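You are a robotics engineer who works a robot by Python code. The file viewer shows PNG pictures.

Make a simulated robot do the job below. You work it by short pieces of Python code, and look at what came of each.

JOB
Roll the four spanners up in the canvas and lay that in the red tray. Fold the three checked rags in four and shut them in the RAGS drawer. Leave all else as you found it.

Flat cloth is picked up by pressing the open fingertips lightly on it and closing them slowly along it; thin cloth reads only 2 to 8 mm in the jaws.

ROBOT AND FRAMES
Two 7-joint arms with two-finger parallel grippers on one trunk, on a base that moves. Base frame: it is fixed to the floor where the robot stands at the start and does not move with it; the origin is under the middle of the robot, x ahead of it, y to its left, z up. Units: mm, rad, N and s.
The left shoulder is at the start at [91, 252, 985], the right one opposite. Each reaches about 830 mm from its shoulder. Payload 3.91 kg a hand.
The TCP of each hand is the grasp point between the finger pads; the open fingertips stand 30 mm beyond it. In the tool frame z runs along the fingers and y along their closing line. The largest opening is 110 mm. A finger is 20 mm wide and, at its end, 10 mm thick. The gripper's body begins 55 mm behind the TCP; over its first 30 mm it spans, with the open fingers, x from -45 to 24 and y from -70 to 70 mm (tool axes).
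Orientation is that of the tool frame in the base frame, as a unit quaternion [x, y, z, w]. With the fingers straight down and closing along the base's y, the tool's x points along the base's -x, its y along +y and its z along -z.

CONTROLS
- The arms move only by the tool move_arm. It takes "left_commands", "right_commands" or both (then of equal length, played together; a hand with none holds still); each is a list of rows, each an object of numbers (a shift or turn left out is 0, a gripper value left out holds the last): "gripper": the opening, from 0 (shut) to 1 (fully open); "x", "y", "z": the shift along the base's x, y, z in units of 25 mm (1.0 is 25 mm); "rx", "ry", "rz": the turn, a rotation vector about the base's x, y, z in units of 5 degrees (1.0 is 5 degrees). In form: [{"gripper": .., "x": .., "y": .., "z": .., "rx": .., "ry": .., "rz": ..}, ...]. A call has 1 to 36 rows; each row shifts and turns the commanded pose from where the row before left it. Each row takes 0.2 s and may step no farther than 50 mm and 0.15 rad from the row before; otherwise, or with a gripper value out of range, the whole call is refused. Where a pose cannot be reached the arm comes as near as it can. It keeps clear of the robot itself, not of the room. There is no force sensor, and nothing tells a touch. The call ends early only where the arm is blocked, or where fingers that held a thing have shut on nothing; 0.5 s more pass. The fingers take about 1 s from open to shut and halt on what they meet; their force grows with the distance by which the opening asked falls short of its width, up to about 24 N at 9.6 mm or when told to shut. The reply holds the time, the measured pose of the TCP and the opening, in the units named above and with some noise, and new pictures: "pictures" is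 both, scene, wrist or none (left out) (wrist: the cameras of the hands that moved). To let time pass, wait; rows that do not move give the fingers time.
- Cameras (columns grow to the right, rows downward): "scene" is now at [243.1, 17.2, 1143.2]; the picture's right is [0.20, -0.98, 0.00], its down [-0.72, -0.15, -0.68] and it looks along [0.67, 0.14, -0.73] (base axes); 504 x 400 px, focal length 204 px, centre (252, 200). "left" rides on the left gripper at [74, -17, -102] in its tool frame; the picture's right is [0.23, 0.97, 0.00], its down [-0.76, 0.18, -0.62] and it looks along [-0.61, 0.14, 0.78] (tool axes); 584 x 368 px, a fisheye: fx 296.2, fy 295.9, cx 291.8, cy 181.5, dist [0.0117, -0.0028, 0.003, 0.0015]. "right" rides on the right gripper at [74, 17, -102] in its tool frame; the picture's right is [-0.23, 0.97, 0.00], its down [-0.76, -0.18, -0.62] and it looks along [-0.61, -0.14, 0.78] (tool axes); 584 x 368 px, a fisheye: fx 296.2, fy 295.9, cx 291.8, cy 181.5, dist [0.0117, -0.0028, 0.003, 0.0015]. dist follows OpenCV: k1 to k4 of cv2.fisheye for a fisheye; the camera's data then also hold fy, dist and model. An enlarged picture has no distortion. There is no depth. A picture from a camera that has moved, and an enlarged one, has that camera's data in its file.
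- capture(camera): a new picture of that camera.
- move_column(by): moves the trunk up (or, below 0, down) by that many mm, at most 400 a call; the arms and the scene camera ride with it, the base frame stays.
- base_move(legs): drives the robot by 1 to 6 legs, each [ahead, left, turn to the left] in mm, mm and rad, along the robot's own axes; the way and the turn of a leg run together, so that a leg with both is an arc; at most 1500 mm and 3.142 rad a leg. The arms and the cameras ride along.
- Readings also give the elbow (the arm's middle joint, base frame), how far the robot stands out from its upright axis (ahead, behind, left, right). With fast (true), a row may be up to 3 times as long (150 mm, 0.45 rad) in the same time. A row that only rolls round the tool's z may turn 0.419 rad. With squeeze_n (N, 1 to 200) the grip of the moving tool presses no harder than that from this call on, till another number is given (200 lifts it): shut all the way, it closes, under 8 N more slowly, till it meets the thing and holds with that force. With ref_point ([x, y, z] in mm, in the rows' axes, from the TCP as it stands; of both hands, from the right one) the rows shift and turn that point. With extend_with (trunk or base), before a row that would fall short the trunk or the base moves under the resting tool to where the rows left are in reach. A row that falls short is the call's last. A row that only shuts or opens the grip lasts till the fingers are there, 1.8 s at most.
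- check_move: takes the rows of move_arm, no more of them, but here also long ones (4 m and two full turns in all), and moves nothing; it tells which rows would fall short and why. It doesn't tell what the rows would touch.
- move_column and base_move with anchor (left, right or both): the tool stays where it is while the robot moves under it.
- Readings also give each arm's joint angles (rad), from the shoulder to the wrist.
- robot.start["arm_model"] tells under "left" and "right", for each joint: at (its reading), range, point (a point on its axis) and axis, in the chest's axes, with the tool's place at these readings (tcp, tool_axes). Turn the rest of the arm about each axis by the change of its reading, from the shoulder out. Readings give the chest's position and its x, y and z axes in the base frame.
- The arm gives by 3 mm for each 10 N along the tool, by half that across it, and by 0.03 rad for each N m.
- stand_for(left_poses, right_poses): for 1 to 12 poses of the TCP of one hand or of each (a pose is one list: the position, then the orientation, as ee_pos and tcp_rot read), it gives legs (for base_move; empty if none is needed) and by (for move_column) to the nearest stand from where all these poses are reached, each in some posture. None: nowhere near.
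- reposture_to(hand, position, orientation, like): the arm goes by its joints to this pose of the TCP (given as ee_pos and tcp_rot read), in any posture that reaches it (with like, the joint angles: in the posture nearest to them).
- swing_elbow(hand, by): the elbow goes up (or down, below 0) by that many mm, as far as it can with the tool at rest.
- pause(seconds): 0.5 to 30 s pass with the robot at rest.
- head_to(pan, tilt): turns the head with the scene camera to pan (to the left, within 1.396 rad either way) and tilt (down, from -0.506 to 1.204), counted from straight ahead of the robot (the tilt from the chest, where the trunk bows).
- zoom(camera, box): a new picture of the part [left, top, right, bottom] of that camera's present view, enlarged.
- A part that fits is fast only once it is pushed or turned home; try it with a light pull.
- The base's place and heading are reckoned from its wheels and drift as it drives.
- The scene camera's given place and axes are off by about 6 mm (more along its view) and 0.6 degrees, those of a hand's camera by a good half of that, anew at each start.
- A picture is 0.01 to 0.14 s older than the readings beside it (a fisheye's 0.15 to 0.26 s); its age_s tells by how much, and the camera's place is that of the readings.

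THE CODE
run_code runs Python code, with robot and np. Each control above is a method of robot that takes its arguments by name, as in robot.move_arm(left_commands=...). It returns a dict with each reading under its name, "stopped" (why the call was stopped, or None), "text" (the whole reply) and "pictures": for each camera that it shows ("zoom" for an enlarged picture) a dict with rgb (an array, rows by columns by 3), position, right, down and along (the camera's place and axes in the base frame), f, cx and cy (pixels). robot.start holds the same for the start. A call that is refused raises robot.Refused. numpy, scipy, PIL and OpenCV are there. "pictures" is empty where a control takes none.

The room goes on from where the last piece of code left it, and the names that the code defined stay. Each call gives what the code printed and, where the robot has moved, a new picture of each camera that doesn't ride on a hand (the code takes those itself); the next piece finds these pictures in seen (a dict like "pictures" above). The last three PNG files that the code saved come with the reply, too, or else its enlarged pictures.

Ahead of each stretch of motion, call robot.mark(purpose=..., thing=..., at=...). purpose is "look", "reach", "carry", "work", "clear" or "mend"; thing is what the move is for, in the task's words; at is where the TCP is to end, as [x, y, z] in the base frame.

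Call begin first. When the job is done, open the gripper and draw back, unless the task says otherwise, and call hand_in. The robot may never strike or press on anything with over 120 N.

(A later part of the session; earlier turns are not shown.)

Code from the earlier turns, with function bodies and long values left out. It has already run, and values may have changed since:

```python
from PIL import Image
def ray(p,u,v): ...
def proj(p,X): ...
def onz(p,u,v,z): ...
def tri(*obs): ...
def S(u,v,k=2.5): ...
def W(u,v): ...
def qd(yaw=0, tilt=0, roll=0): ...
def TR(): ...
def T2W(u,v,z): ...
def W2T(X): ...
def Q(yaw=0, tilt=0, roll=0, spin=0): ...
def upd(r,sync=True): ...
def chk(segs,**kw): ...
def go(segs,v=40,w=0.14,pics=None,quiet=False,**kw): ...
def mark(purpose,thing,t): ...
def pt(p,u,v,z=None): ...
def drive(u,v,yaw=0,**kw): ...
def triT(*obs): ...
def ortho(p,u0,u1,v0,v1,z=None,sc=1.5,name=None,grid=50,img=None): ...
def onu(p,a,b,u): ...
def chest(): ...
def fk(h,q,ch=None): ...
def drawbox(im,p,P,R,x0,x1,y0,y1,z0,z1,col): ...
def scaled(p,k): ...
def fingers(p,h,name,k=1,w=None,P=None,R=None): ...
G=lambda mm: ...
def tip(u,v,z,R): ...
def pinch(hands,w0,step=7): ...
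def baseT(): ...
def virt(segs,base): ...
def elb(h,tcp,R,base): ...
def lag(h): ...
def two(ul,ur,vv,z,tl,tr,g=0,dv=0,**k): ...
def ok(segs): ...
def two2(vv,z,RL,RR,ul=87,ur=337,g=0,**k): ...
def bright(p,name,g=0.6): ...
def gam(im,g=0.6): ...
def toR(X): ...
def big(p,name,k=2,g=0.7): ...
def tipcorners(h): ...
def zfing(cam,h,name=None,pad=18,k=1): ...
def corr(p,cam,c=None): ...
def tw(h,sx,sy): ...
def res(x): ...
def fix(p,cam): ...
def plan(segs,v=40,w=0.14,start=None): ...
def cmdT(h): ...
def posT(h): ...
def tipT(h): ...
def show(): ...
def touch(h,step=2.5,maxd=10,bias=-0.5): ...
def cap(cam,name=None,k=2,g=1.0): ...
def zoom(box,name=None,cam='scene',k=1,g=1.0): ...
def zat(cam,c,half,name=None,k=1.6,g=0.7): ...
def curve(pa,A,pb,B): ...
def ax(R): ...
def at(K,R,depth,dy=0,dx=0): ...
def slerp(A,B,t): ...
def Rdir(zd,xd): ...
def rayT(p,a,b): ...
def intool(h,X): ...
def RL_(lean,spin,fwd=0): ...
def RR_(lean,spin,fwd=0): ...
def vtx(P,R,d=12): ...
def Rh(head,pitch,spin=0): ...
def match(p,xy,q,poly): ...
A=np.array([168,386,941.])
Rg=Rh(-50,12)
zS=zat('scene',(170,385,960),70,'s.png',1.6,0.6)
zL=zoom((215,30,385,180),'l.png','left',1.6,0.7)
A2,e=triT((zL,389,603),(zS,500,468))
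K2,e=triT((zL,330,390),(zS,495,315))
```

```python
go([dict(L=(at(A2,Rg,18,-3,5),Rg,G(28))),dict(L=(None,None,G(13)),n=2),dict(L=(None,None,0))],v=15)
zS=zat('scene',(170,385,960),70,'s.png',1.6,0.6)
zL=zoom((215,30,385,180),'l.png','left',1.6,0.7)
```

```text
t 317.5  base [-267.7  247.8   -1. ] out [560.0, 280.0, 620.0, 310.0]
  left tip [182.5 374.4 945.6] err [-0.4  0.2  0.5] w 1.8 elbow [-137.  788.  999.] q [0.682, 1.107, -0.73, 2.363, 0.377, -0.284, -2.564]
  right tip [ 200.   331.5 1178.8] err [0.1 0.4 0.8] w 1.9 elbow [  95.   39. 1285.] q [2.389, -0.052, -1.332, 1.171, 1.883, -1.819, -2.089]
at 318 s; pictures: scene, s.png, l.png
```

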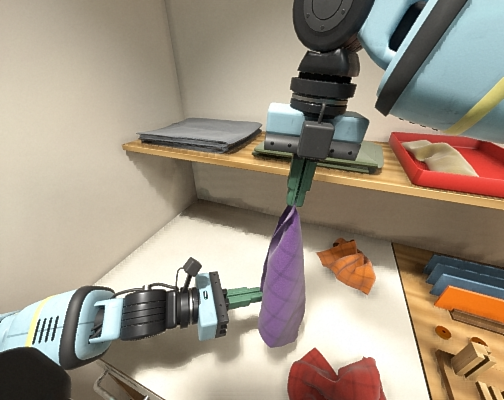

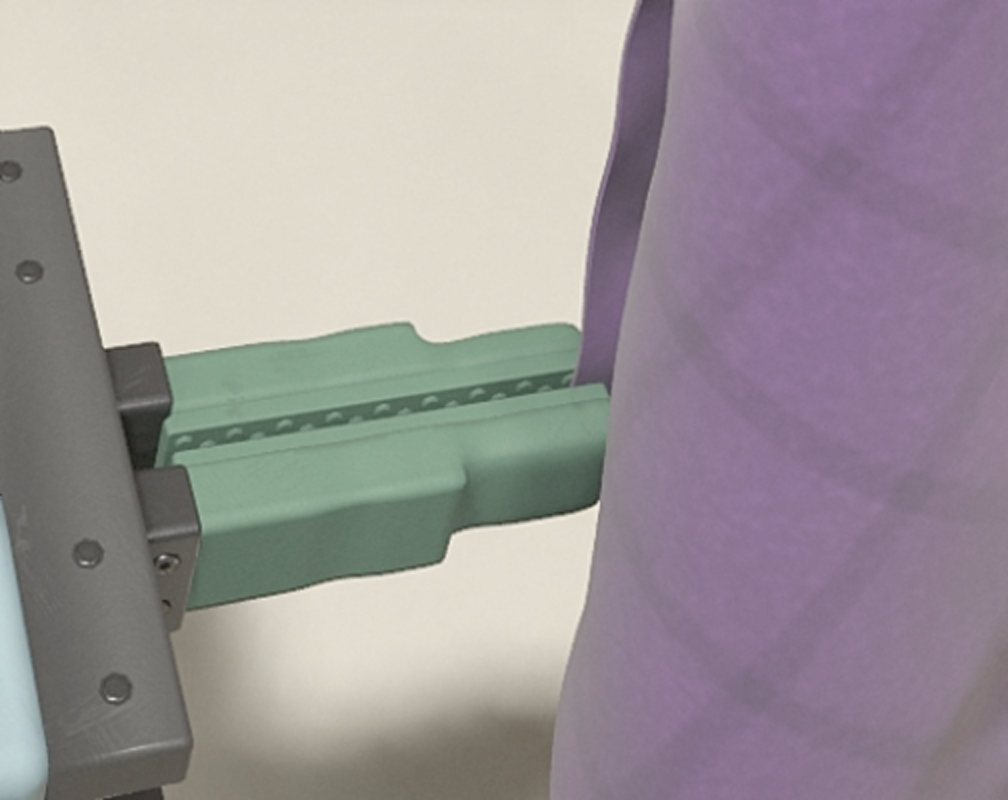

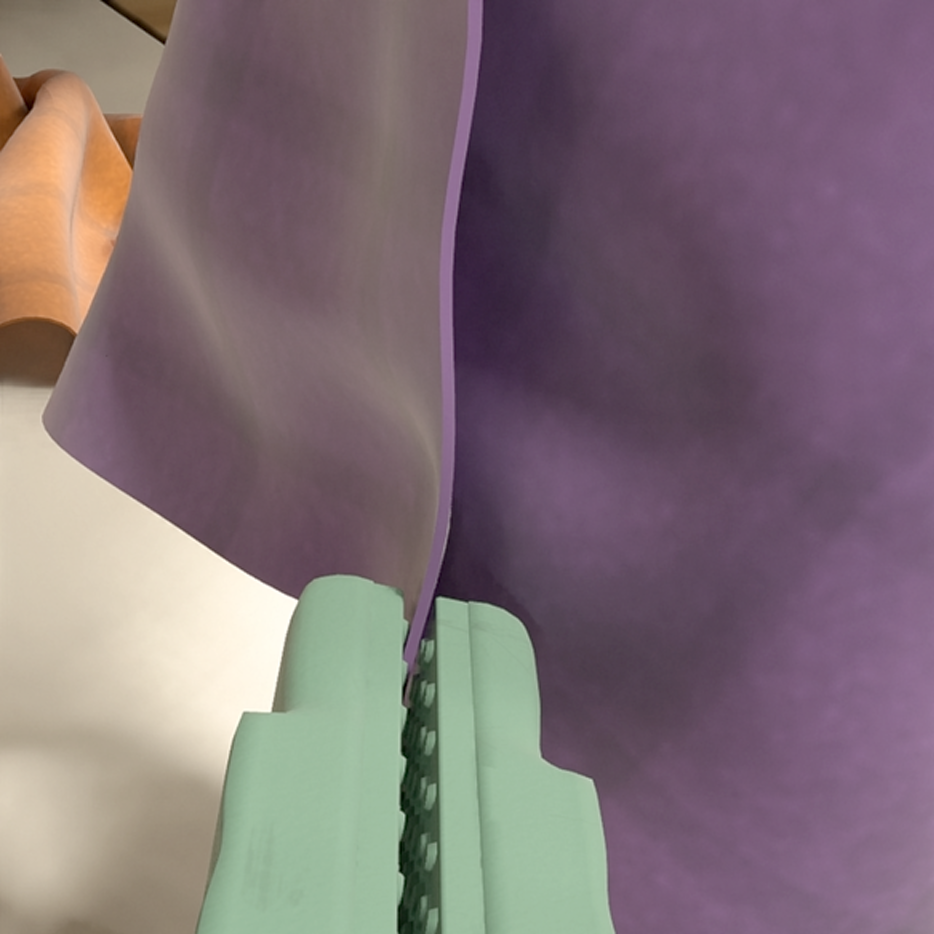

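```python
def two(u,z,vR,vL,fw,spR=-305,lean=12,d=8):
    Rr=RR_(lean,spR,fw);Rl=RL_(lean,0,fw)
    return dict(R=(vtx((u,vR,z),Rr,d),Rr,0),L=(vtx((u,vL,z),Rl,d),Rl,0))
Rl1=Rh(-70,25);Rl2=Rh(-82,50)
sp=[dict(L=(vtx((170,450,975),Rl1,8),Rl1,0),R=(vtx((190,322,1170),RR_(7,-290),12),RR_(7,-290),0)),
    dict(L=(vtx((160,525,1040),Rl2,8),Rl2,0),R=(vtx((170,315,1140),RR_(10,-298,5),12),RR_(10,-298,5),0)),
    two(150,1105,315,555,10)]
print(ok(sp))
for spR in (-290,-305,-315):
  for u0 in (120,150):
    dr=[two(u0,1060,315,555,10,spR),two(u0+150,930,315,555,20,spR),two(u0+70,860,315,555,35,spR),two(u0,797,315,555,42,spR)]
    print(spR,u0,ok(sp+dr))
```

```text
every row is in reach
-290 120 left hand would fall short: row 7 (row 7: joint 5 at its end (1 is at the shoulder); short by 33.0 mm and 0.035 rad; another posture of the arm reaches the last pose; with extend_with the robot looks for a place from which the rows are in reach)
-290 150 every row is in reach
-305 120 left hand would fall short: row 7 (row 7: joint 5 at its end (1 is at the shoulder); short by 33.0 mm and 0.035 rad; another posture of the arm reaches the last pose; with extend_with the robot looks for a place from which the rows are in reach)
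-305 150 every row is in reach
-315 120 left hand would fall short: row 7 (row 7: joint 5 at its end (1 is at the shoulder); short by 33.0 mm and 0.035 rad; another posture of the arm reaches the last pose; with extend_with the robot looks for a place from which the rows are in reach)
-315 150 every row is in reach
at 318 s; pictures: scene
```

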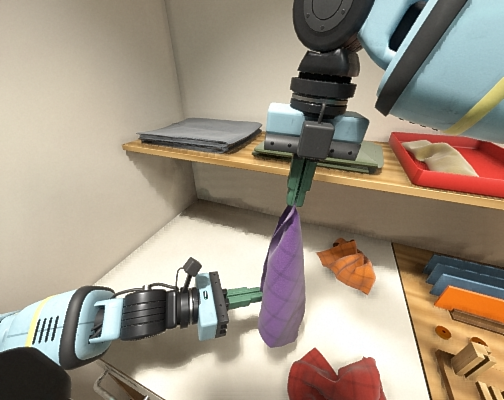

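```python
mark('work','purple rag: spread it',sp[-1]['L'][0])
go(sp,v=30,w=0.14)
pS=zat('scene',(150,435,970),240,'s.png',1.6,0.7)
pL=cap('left','l.png',2,0.7)
pR=cap('right','r.png',2,0.7)
```

```text
t 323.1  base [-267.8  247.8   -1. ] out [480.0, 280.0, 630.0, 340.0]
  left tip [ 150.9  554.2 1097.9] err [-0.5  0.8  0.6] w 1.8 elbow [ -85.  810. 1202.] q [2.365, 1.281, -1.459, 2.119, -1.243, 1.628, -0.681]
  right tip [ 150.7  317.1 1097.9] err [-0.5  0.4  0.6] w 1.9 elbow [ 110.  -34. 1244.] q [2.26, 0.166, -1.37, 1.789, 1.688, -1.552, -2.128]
at 325 s; pictures: scene, s.png, l.png, r.png
```

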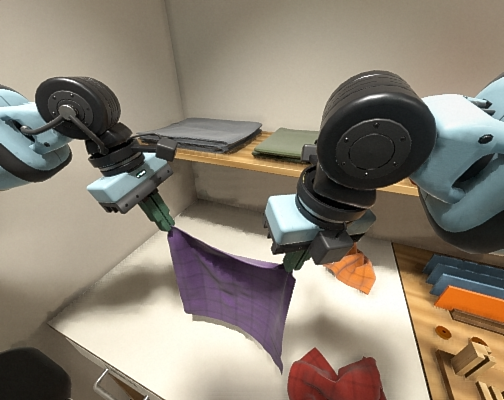

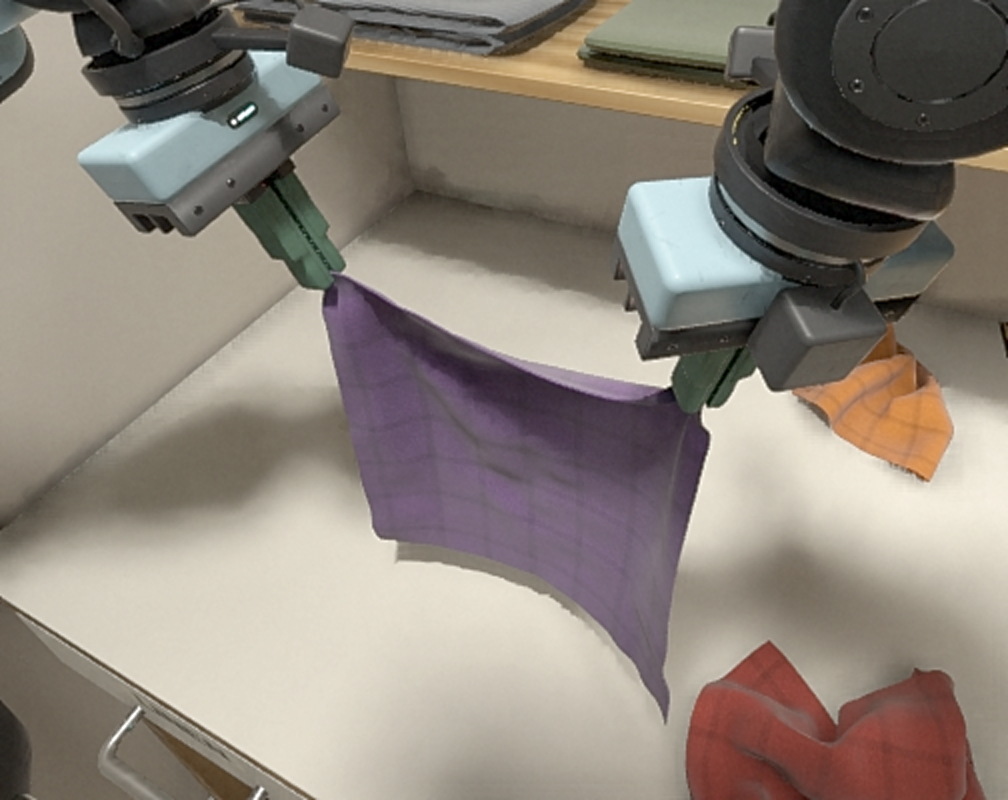

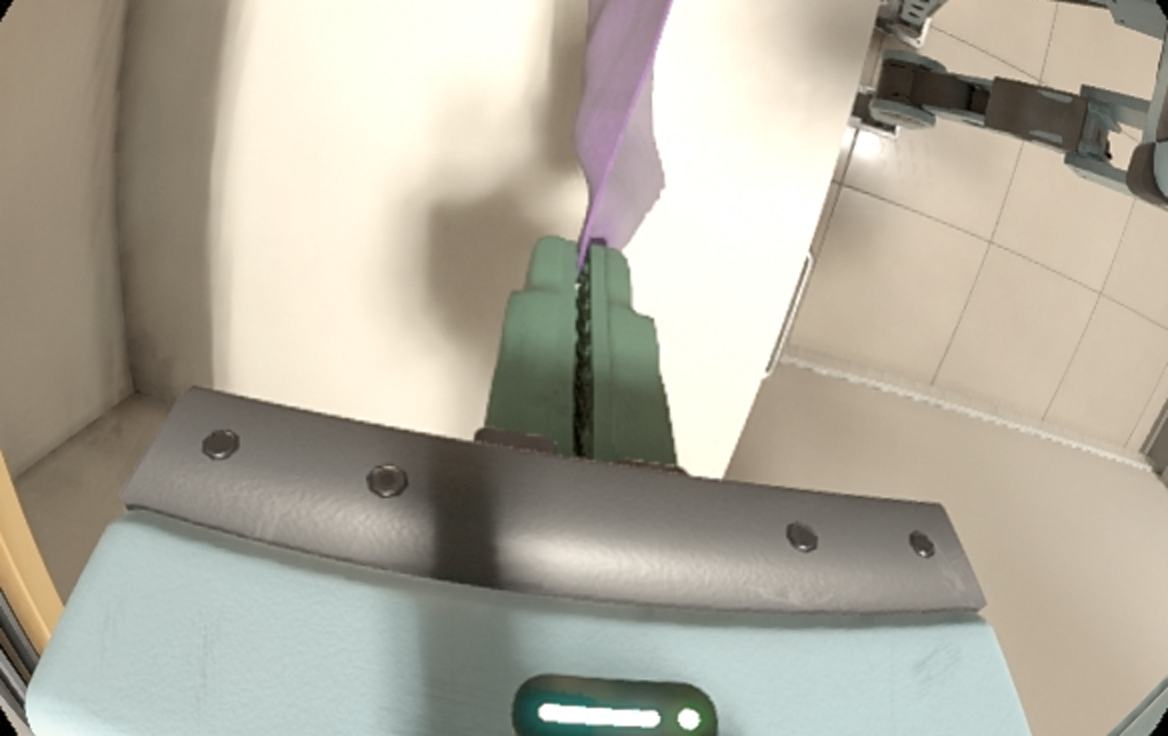

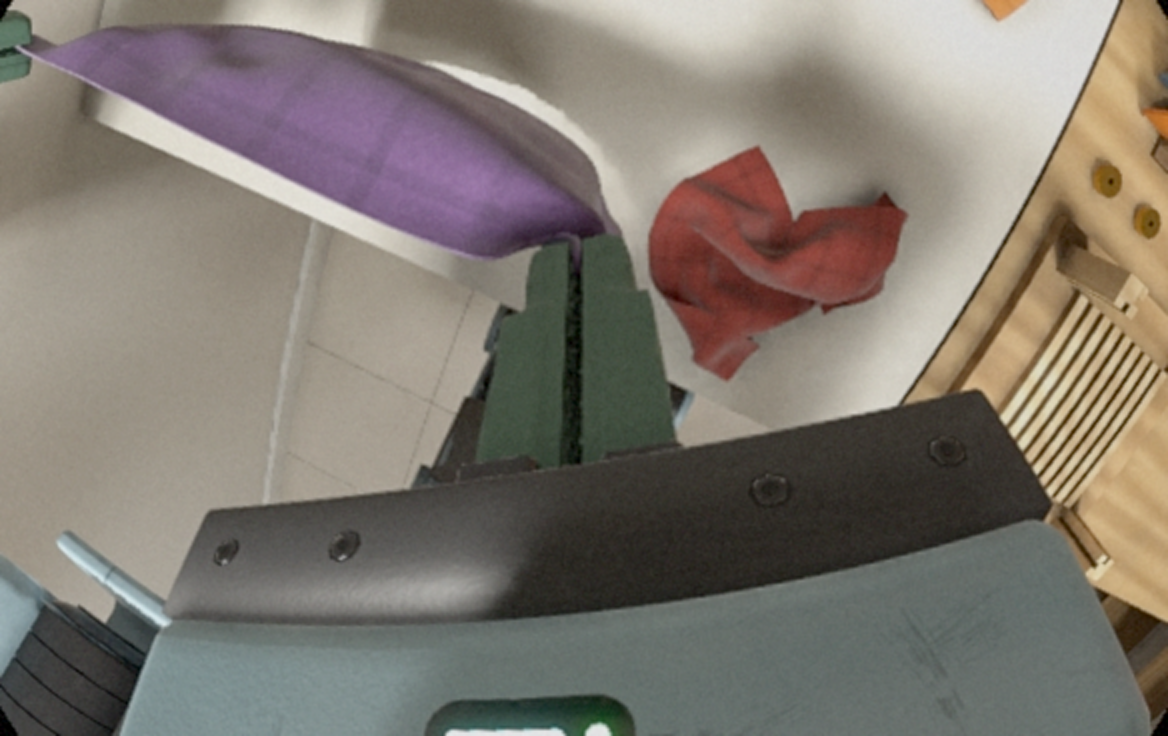

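```python
print('BL',triT((pS,380,537),(pL,664,187)))
zL=zoom((230,0,400,150),'l.png','left',1.6,0.7)
zR=zoom((0,0,340,170),'r.png','right',1.6,0.7)
for z in (790,810,830): print(z,pt(pS,667,722,z),pt(pS,380,537,z),pt(pS,530,572,z))
print('kink',triT((pS,655,388),(pR,495,258)))
```

```text
BL (array([127.7, 552.2, 844.2]), [3.1, 3.1])
790 [119.8 302.1 790. ] [151.2 577.9 790. ] [175.4 439.  790. ]
810 [113.  301.7 810. ] [143.2 567.6 810. ] [166.5 433.7 810. ]
830 [106.2 301.3 830. ] [135.3 557.2 830. ] [157.7 428.3 830. ]
kink (array([ 144.9,  339.2, 1097.1]), [1.5, 1.5])
at 325 s; pictures: l.png, r.png
```

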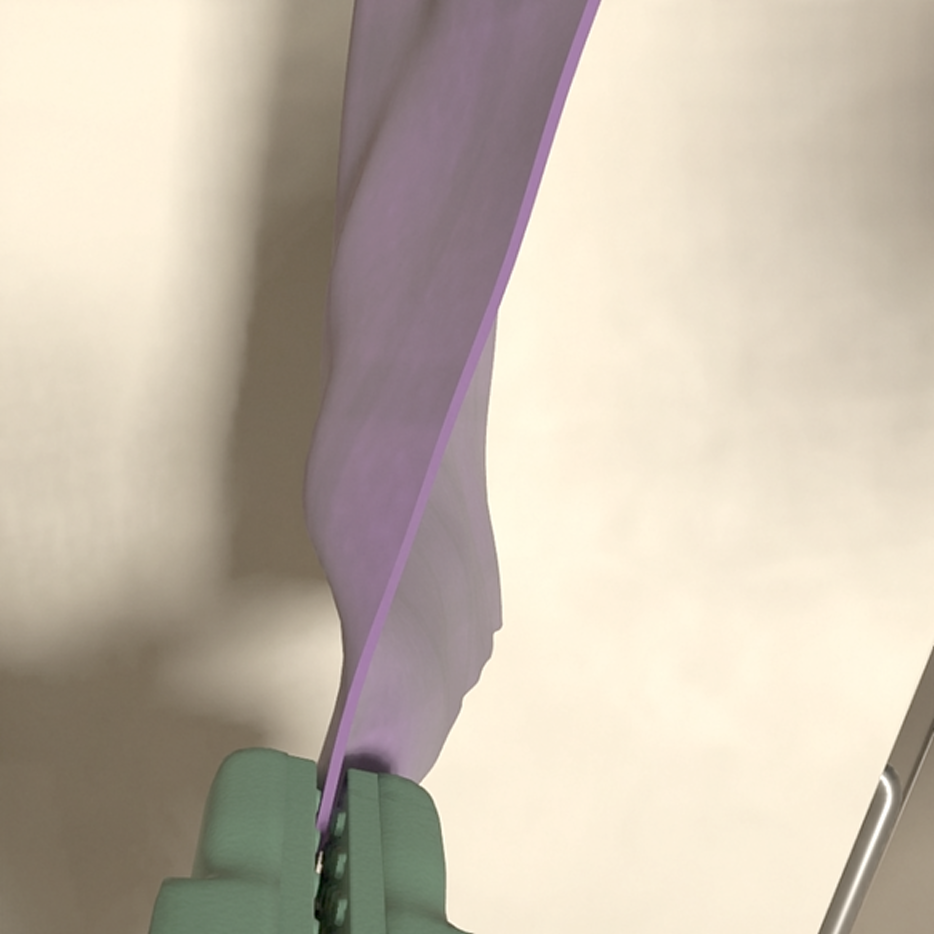

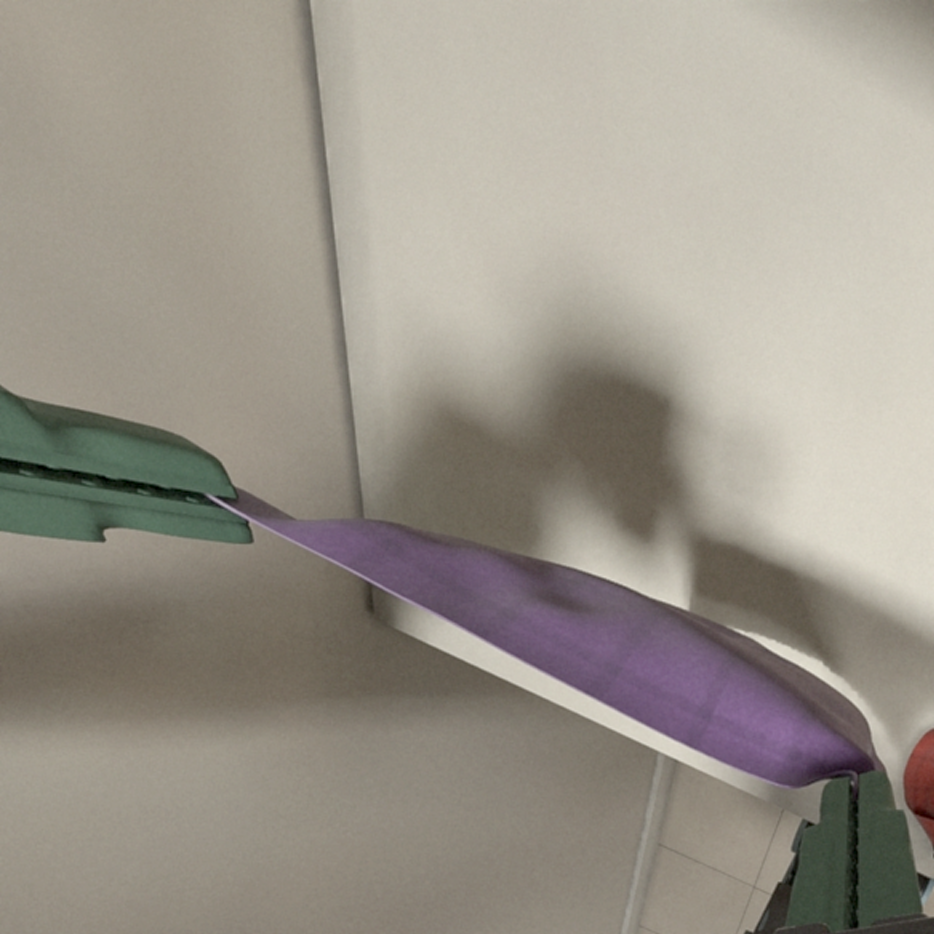

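```python
vR,vL=313,557
dr=[two(165,1060,vR,vL,10),two(215,1010,vR,vL,12),two(320,915,vR,vL,20)]
print(ok(dr))
mark('work','purple rag: lay the lower half flat',dr[-1]['L'][0])
go(dr,v=22)
pS=zat('scene',(230,435,800),230,'s.png',1.6,0.7)
ortho(pS,50,400,260,620,z=780,sc=2.5,grid=50,name='o.png')
```

```text
every row is in reach
t 327.9  base [-267.7  247.8   -1. ] out [620.0, 280.0, 590.0, 320.0]
  left tip [322.  555.2 907.4] err [-0.7 -0.1 -0.3] w 1.8 elbow [  -7.  771. 1145.] q [1.965, 1.044, -1.653, 1.712, -1.665, 1.054, -0.913]
  right tip [323.  314.3 908. ] err [ 0.5 -0.5  0.4] w 1.9 elbow [ 123.  -16. 1137.] q [1.955, 0.113, -1.649, 1.375, 1.265, -1.175, -2.471]
at 328 s; pictures: scene, s.png, o.png
```

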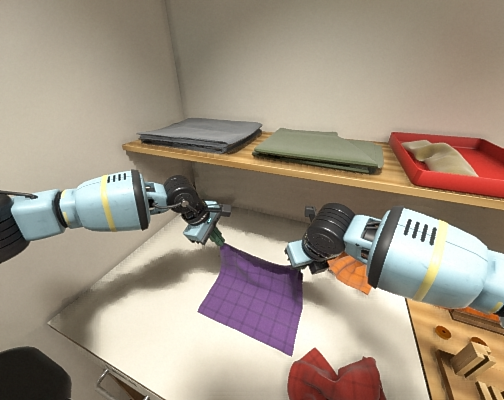

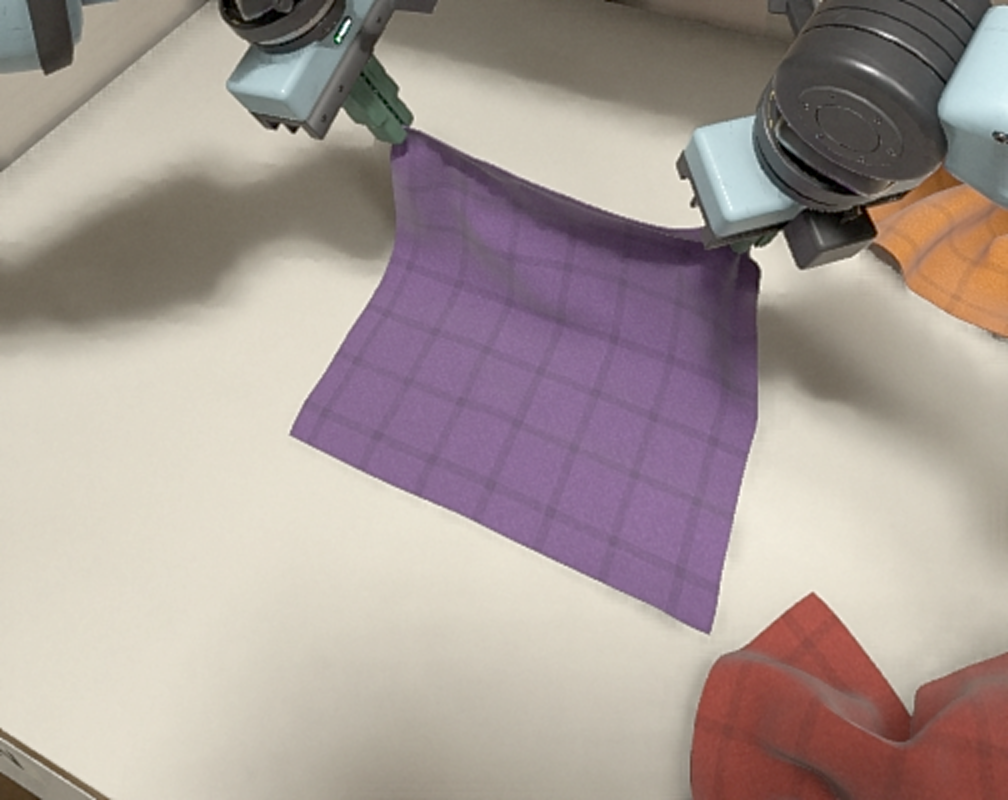

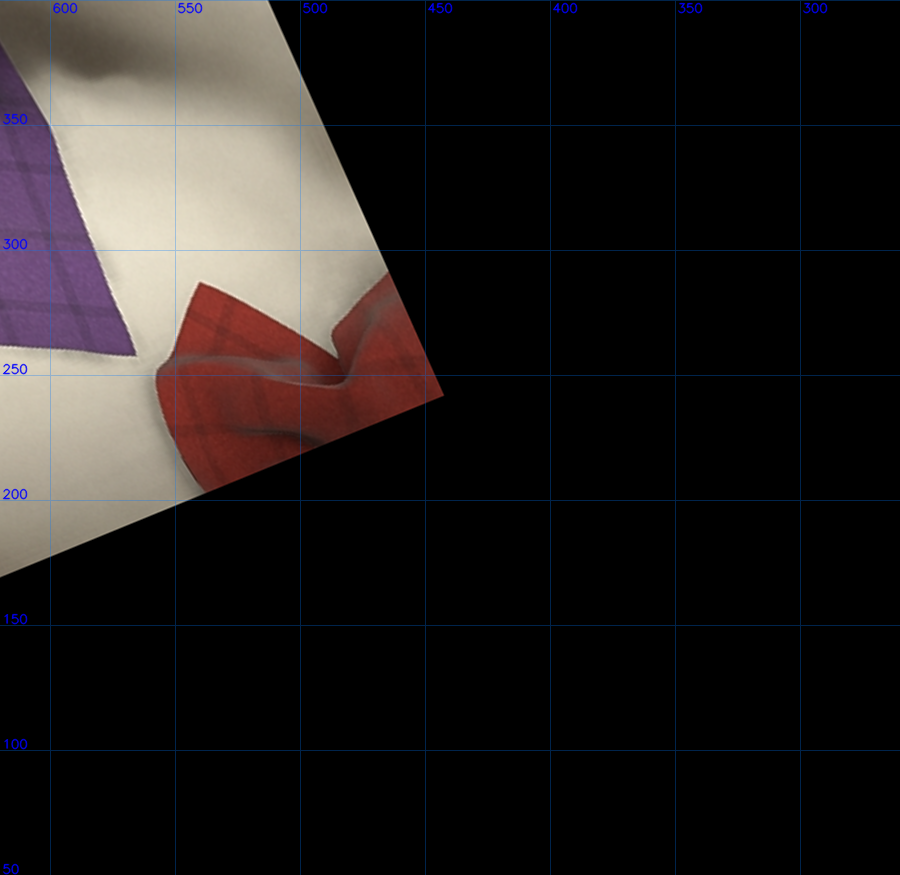

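```python
for xy in [(290,434),(711,634),(500,527),(757,420),(393,262)]: print(xy,pt(pS,*xy,780))
zL=zoom((230,0,400,150),'l.png','left',1.6,0.7)
zS=zat('scene',(322,555,905),40,'s.png',1.6,0.6)
```

```text
(290, 434) [169.8 557.8 780. ]
(711, 634) [164.7 287.6 780. ]
(500, 527) [170.4 412.7 780. ]
(757, 420) [290.6 286.8 780. ]
(393, 262) [309.2 563.6 780. ]
at 328 s; pictures: l.png, s.png
```

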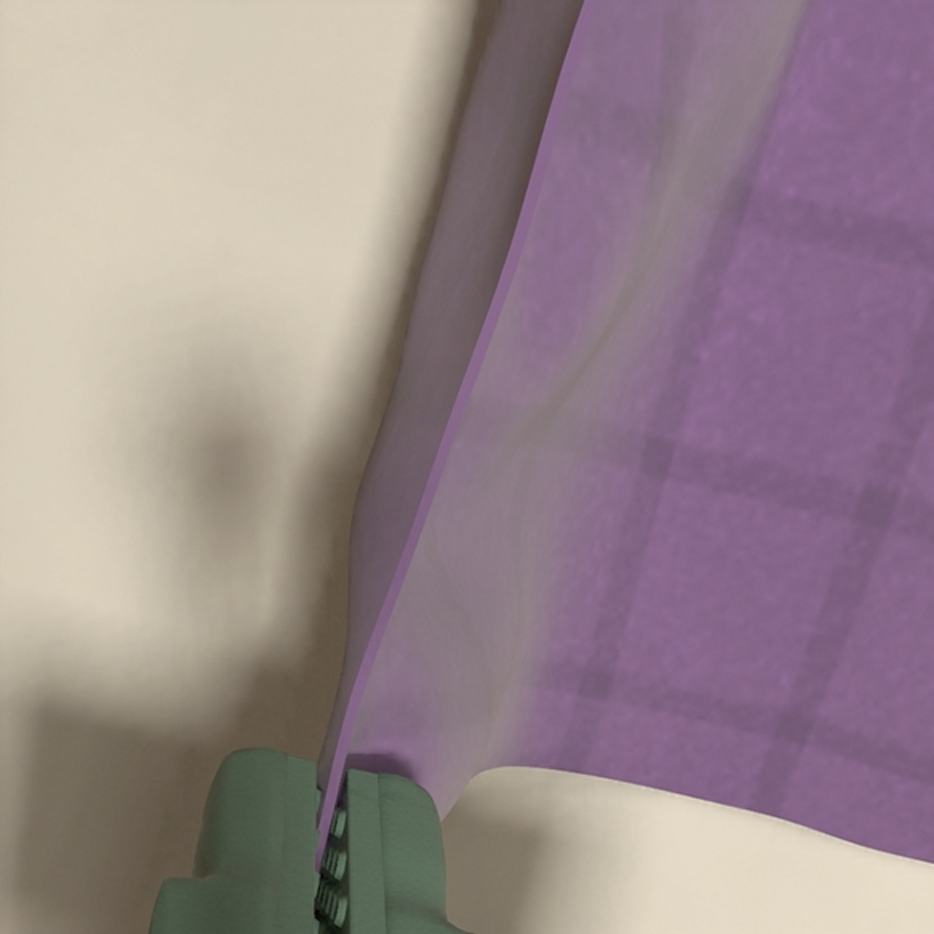

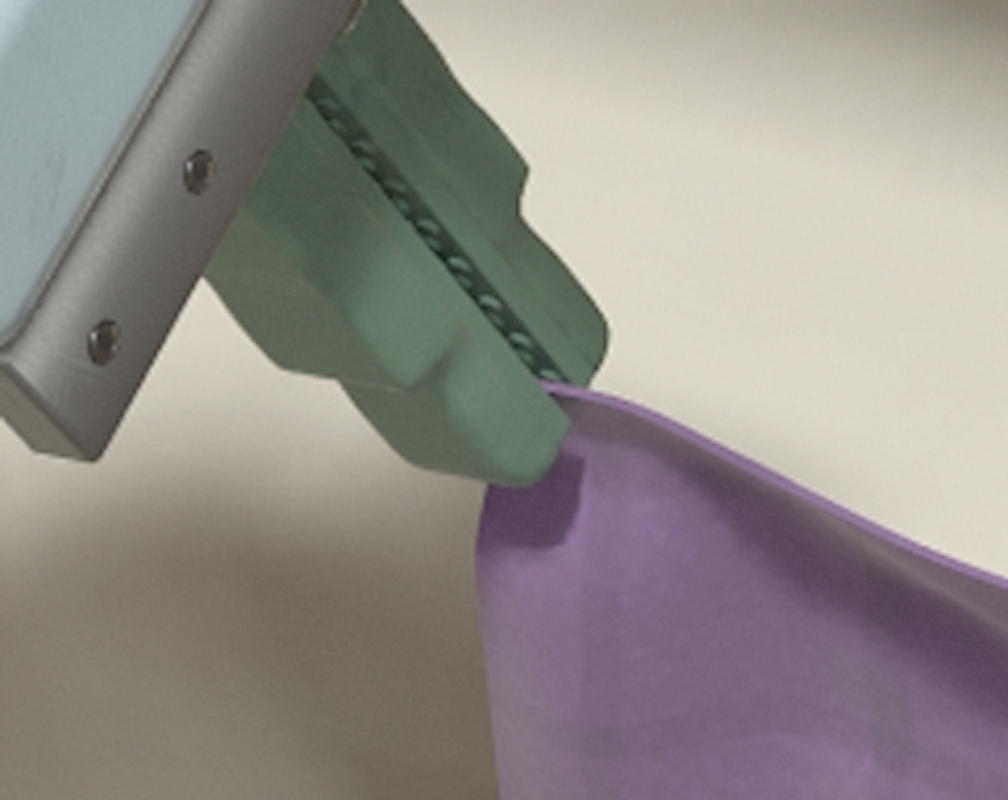

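```python
def two2(PR,PL,fw,spR=-305,lean=12,d=8,g=0,spL=0):
    Rr=RR_(lean,spR,fw);Rl=RL_(lean,spL,fw)
    return dict(R=(vtx(PR,Rr,d),Rr,g),L=(vtx(PL,Rl,d),Rl,g))
fb=[two2((275,311,895),(278,556,895),28,-307),two2((215,309,852),(219,555,852),37,-310),two2((163,306,803),(168,554,803),42,-312)]
print(ok(fb))
mark('work','purple rag: first fold',fb[-1]['L'][0])
go(fb,v=22)
pS=zat('scene',(230,425,800),200,'s.png',1.6,0.7)
pL=cap('left','l.png',2,0.7)
pR=cap('right','r.png',2,0.7)
```

```text
every row is in reach
t 331.2  base [-267.8  247.8   -1. ] out [450.0, 280.0, 640.0, 330.0]
  left tip [172.7 552.  797.7] err [-0.5 -0.1  0.4] w 1.8 elbow [-155.  820. 1070.] q [0.738, 1.36, -0.956, 2.288, -2.85, 0.723, -0.3]
  right tip [168.1 308.  798.3] err [-0.1  0.3  1.2] w 1.9 elbow [ 111.  -17. 1063.] q [1.77, 0.108, -2.014, 1.976, 0.387, -1.403, -1.791]
at 331 s; pictures: scene, s.png, l.png, r.png
```

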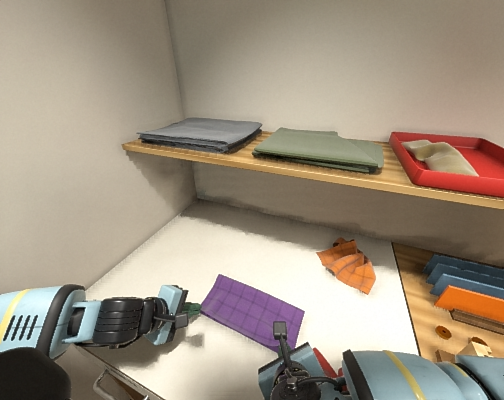

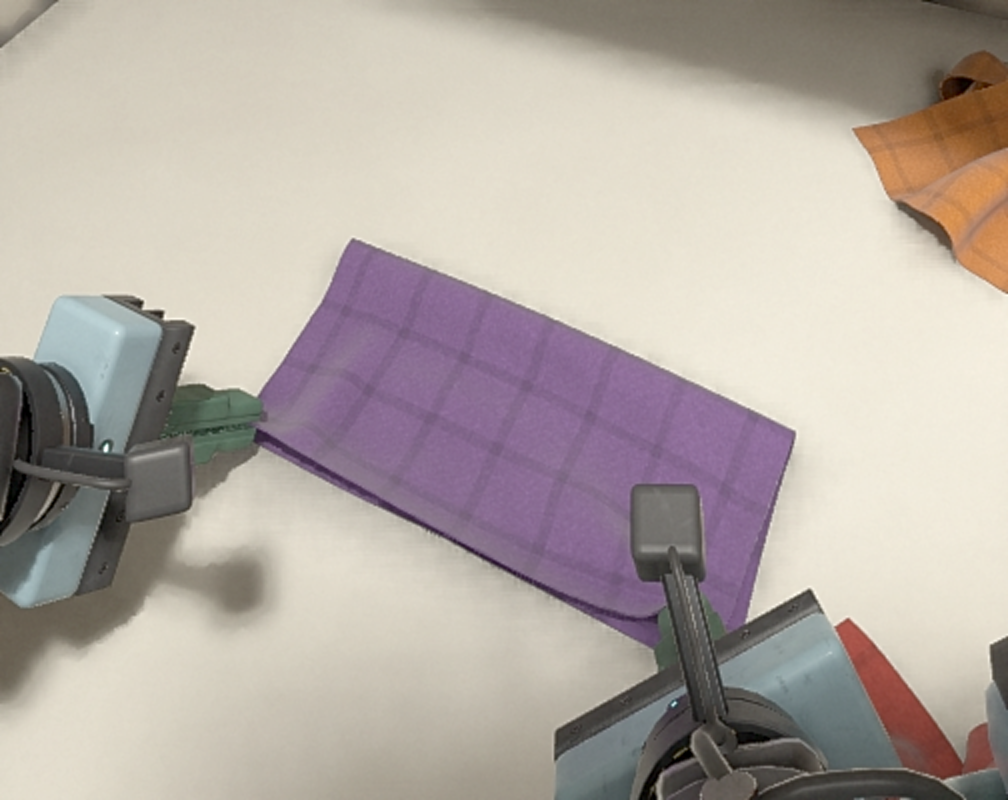

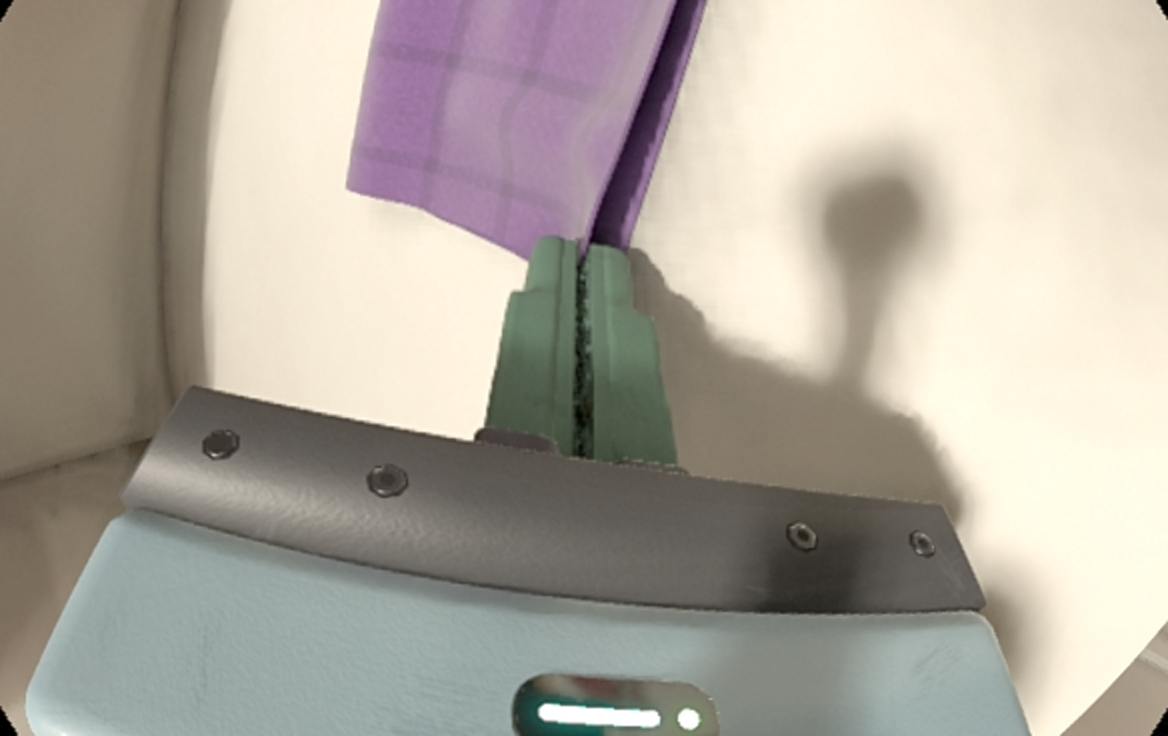

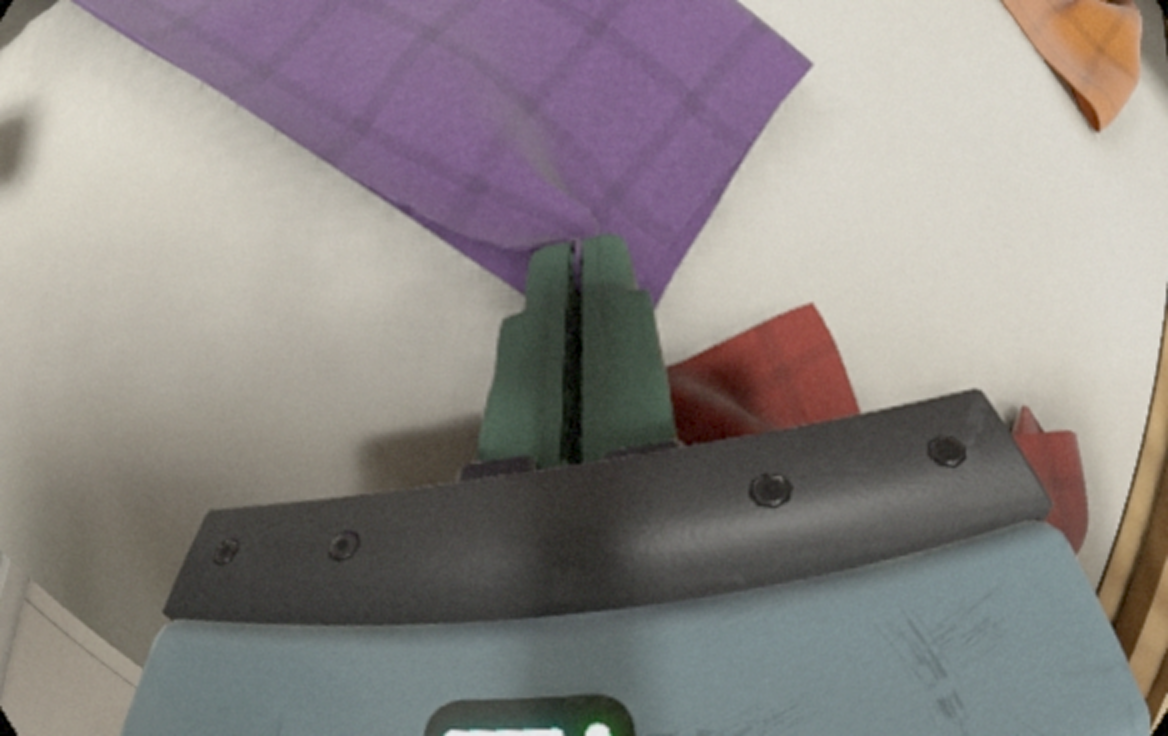

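```python
e=fb[-1]
Rl=RL_(12,0,42);Rr=RR_(12,-312,42)
bl=at((168,554,806),Rl,-14); br=at((163,306,806),Rr,-14)
Rl2=RL_(20,0,20);Rr2=RR_(8,-270,25)
segs=[dict(L=(None,None,G(16)),R=(None,None,G(16)),n=2),dict(L=(bl,Rl,G(18)),R=(br,Rr,G(18)),v=12),
      dict(L=(tip(150,570,900,Rl2),Rl2,G(28)),R=(tip(140,310,900,Rr2),Rr2,G(28)),v=30)]
print(ok(segs))
mark('clear','purple rag',segs[-1]['L'][0])
go(segs,v=22)
pS=zat('scene',(230,425,800),200,'s.png',1.6,0.7)
pR=cap('right','r.png',2,0.7)
```

```text
every row is in reach
t 334.4  base [-267.7  247.8   -1. ] out [450.0, 280.0, 650.0, 330.0]
  left tip [148.6 568.9 901. ] err [-1.3 -1.1  1. ] w 27.7 elbow [-163.  832. 1138.] q [1.005, 1.531, -0.763, 2.281, -1.688, 0.96, -0.894]
  right tip [139.9 310.3 900.2] err [-0.1  0.1  0.2] w 27.6 elbow [ 109.  -24. 1059.] q [1.712, 0.14, -1.522, 2.054, 0.852, -1.686, -1.356]
at 334 s; pictures: scene, s.png, r.png
```

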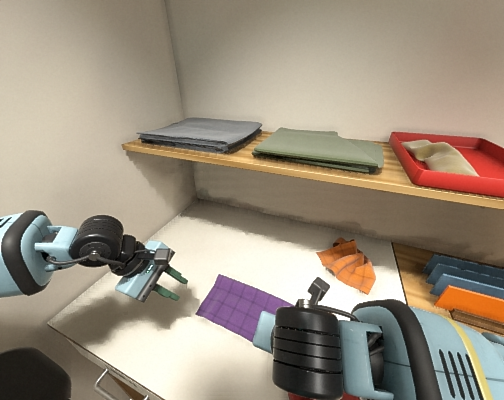

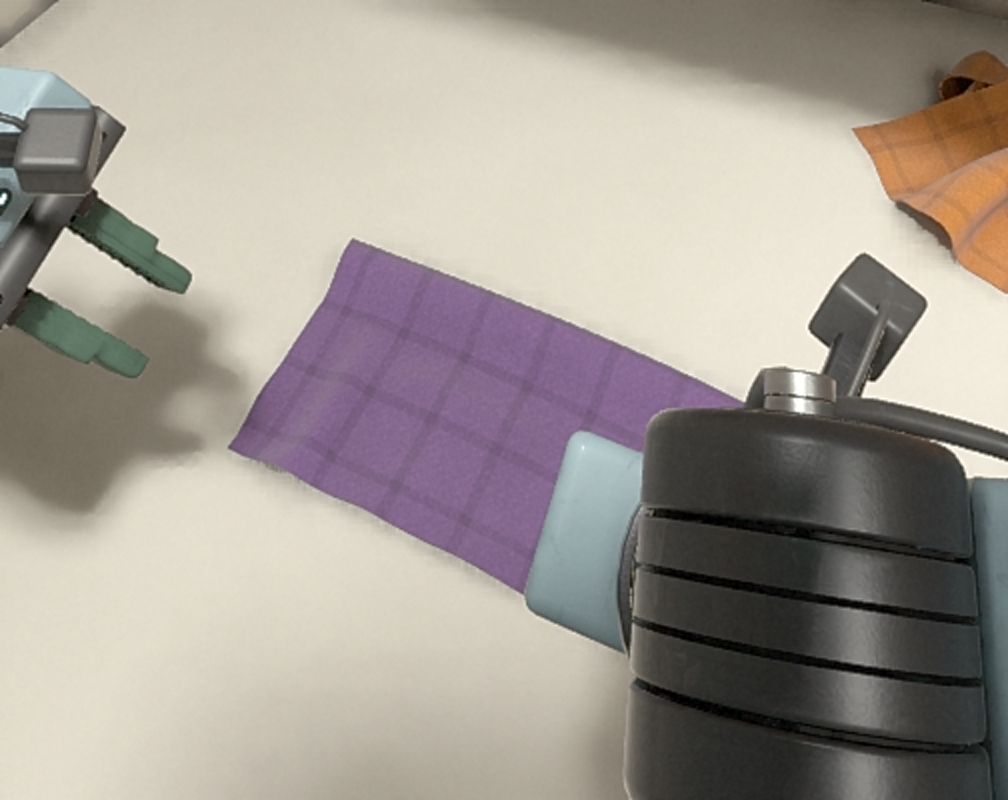

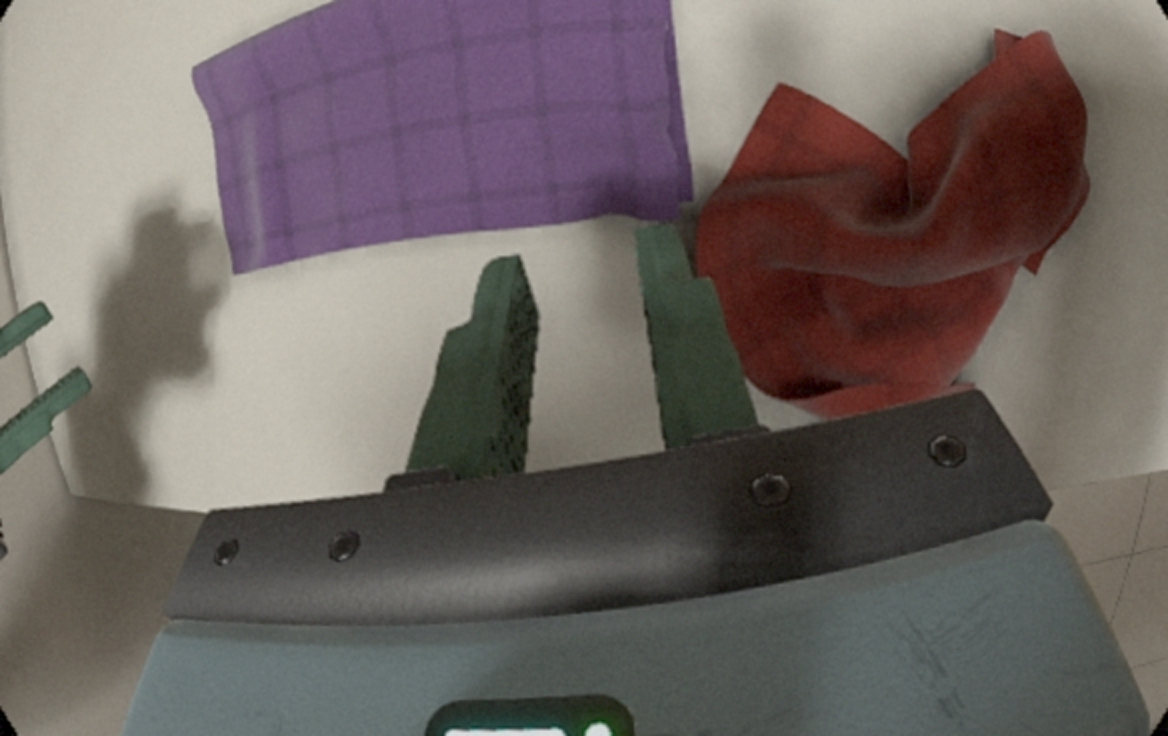

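```python
rR1=zoom((330,0,580,230),'r.png','right',1.6,0.55)
pL=cap('left','l.png',2,0.7)
rR2=zoom((470,0,570,150),'r2.png','right',1.6,0.55)
```

```text
at 334 s; pictures: r.png, l.png, r2.png
```

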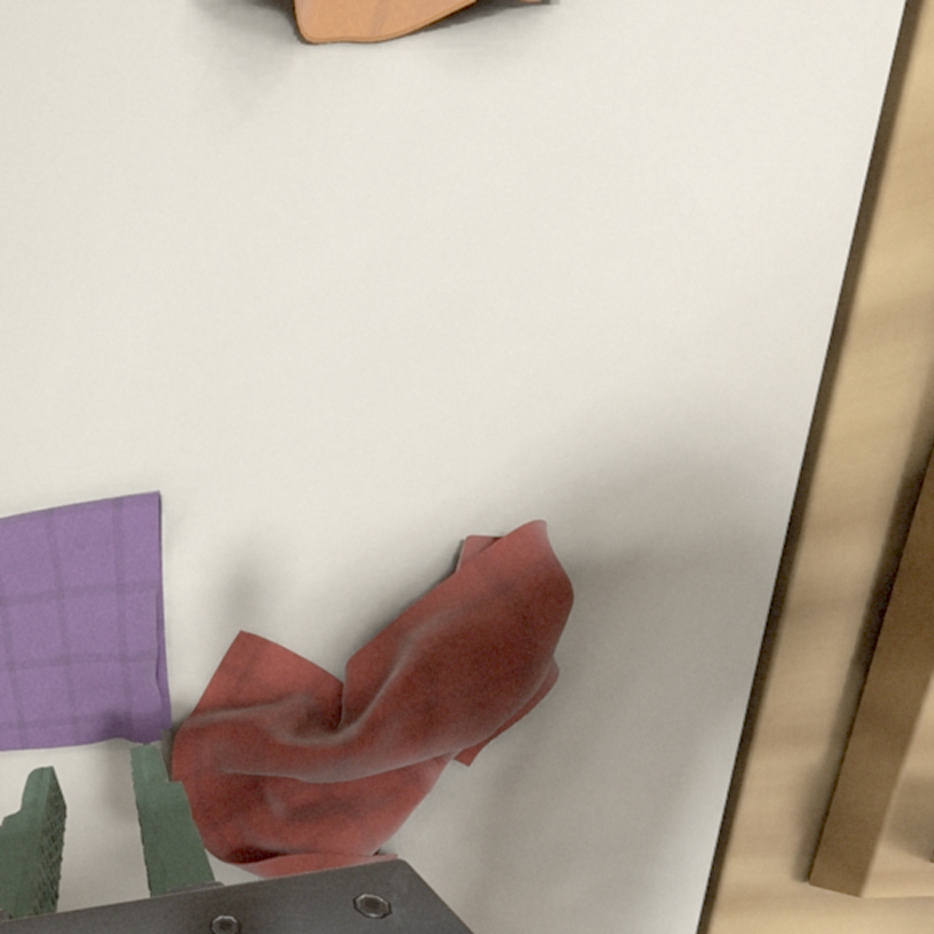

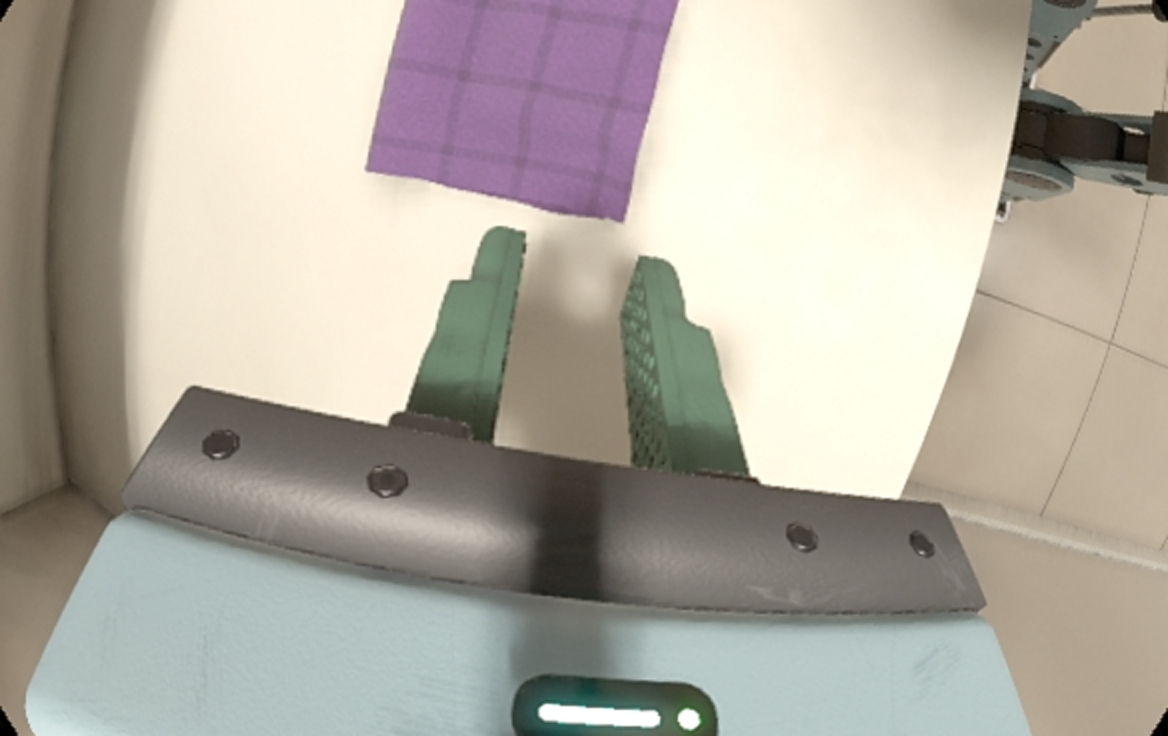

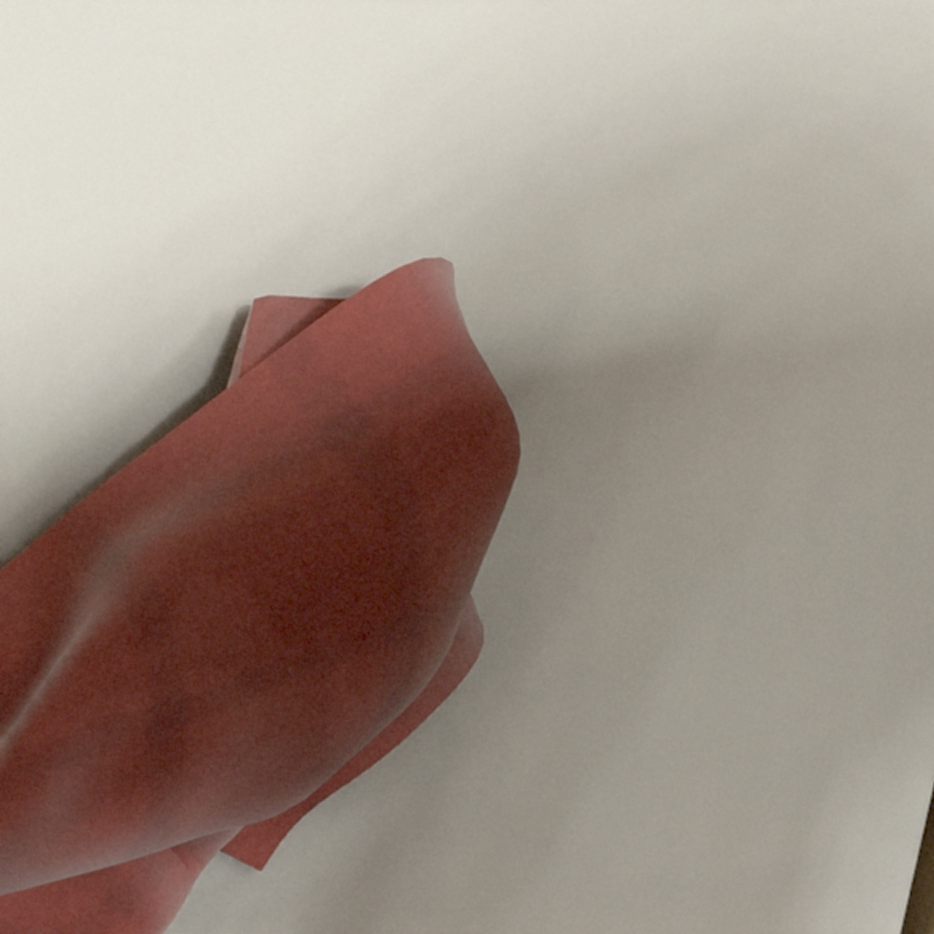

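```python
q=zoom((330,0,480,170),None,'right')
ortho(q,80,260,170,330,z=781,sc=5,grid=20,name='o.png'); 
im=np.array(Image.open('o.png'));Image.fromarray(gam(im,0.6)).save('o.png')
for xy in [(240,632),(180,725),(343,682),(280,700),(160,492),(168,730),(466,536),(468,766)]: print(xy,pt(rR1,*xy,781))
rR3=zoom((340,20,470,150),'r.png','right',1.6,0.55)
```

```text
(240, 632) [204.2 240.3 781. ]
(180, 725) [157.  279.3 781. ]
(343, 682) [166.9 186.2 781. ]
(280, 700) [162.5 219.9 781. ]
(160, 492) [284.7 278.6 781. ]
(168, 730) [155.1 287.2 781. ]
(466, 536) [227.1 131.  781. ]
(468, 766) [110.4 122.6 781. ]
at 334 s; pictures: o.png, r.png
```

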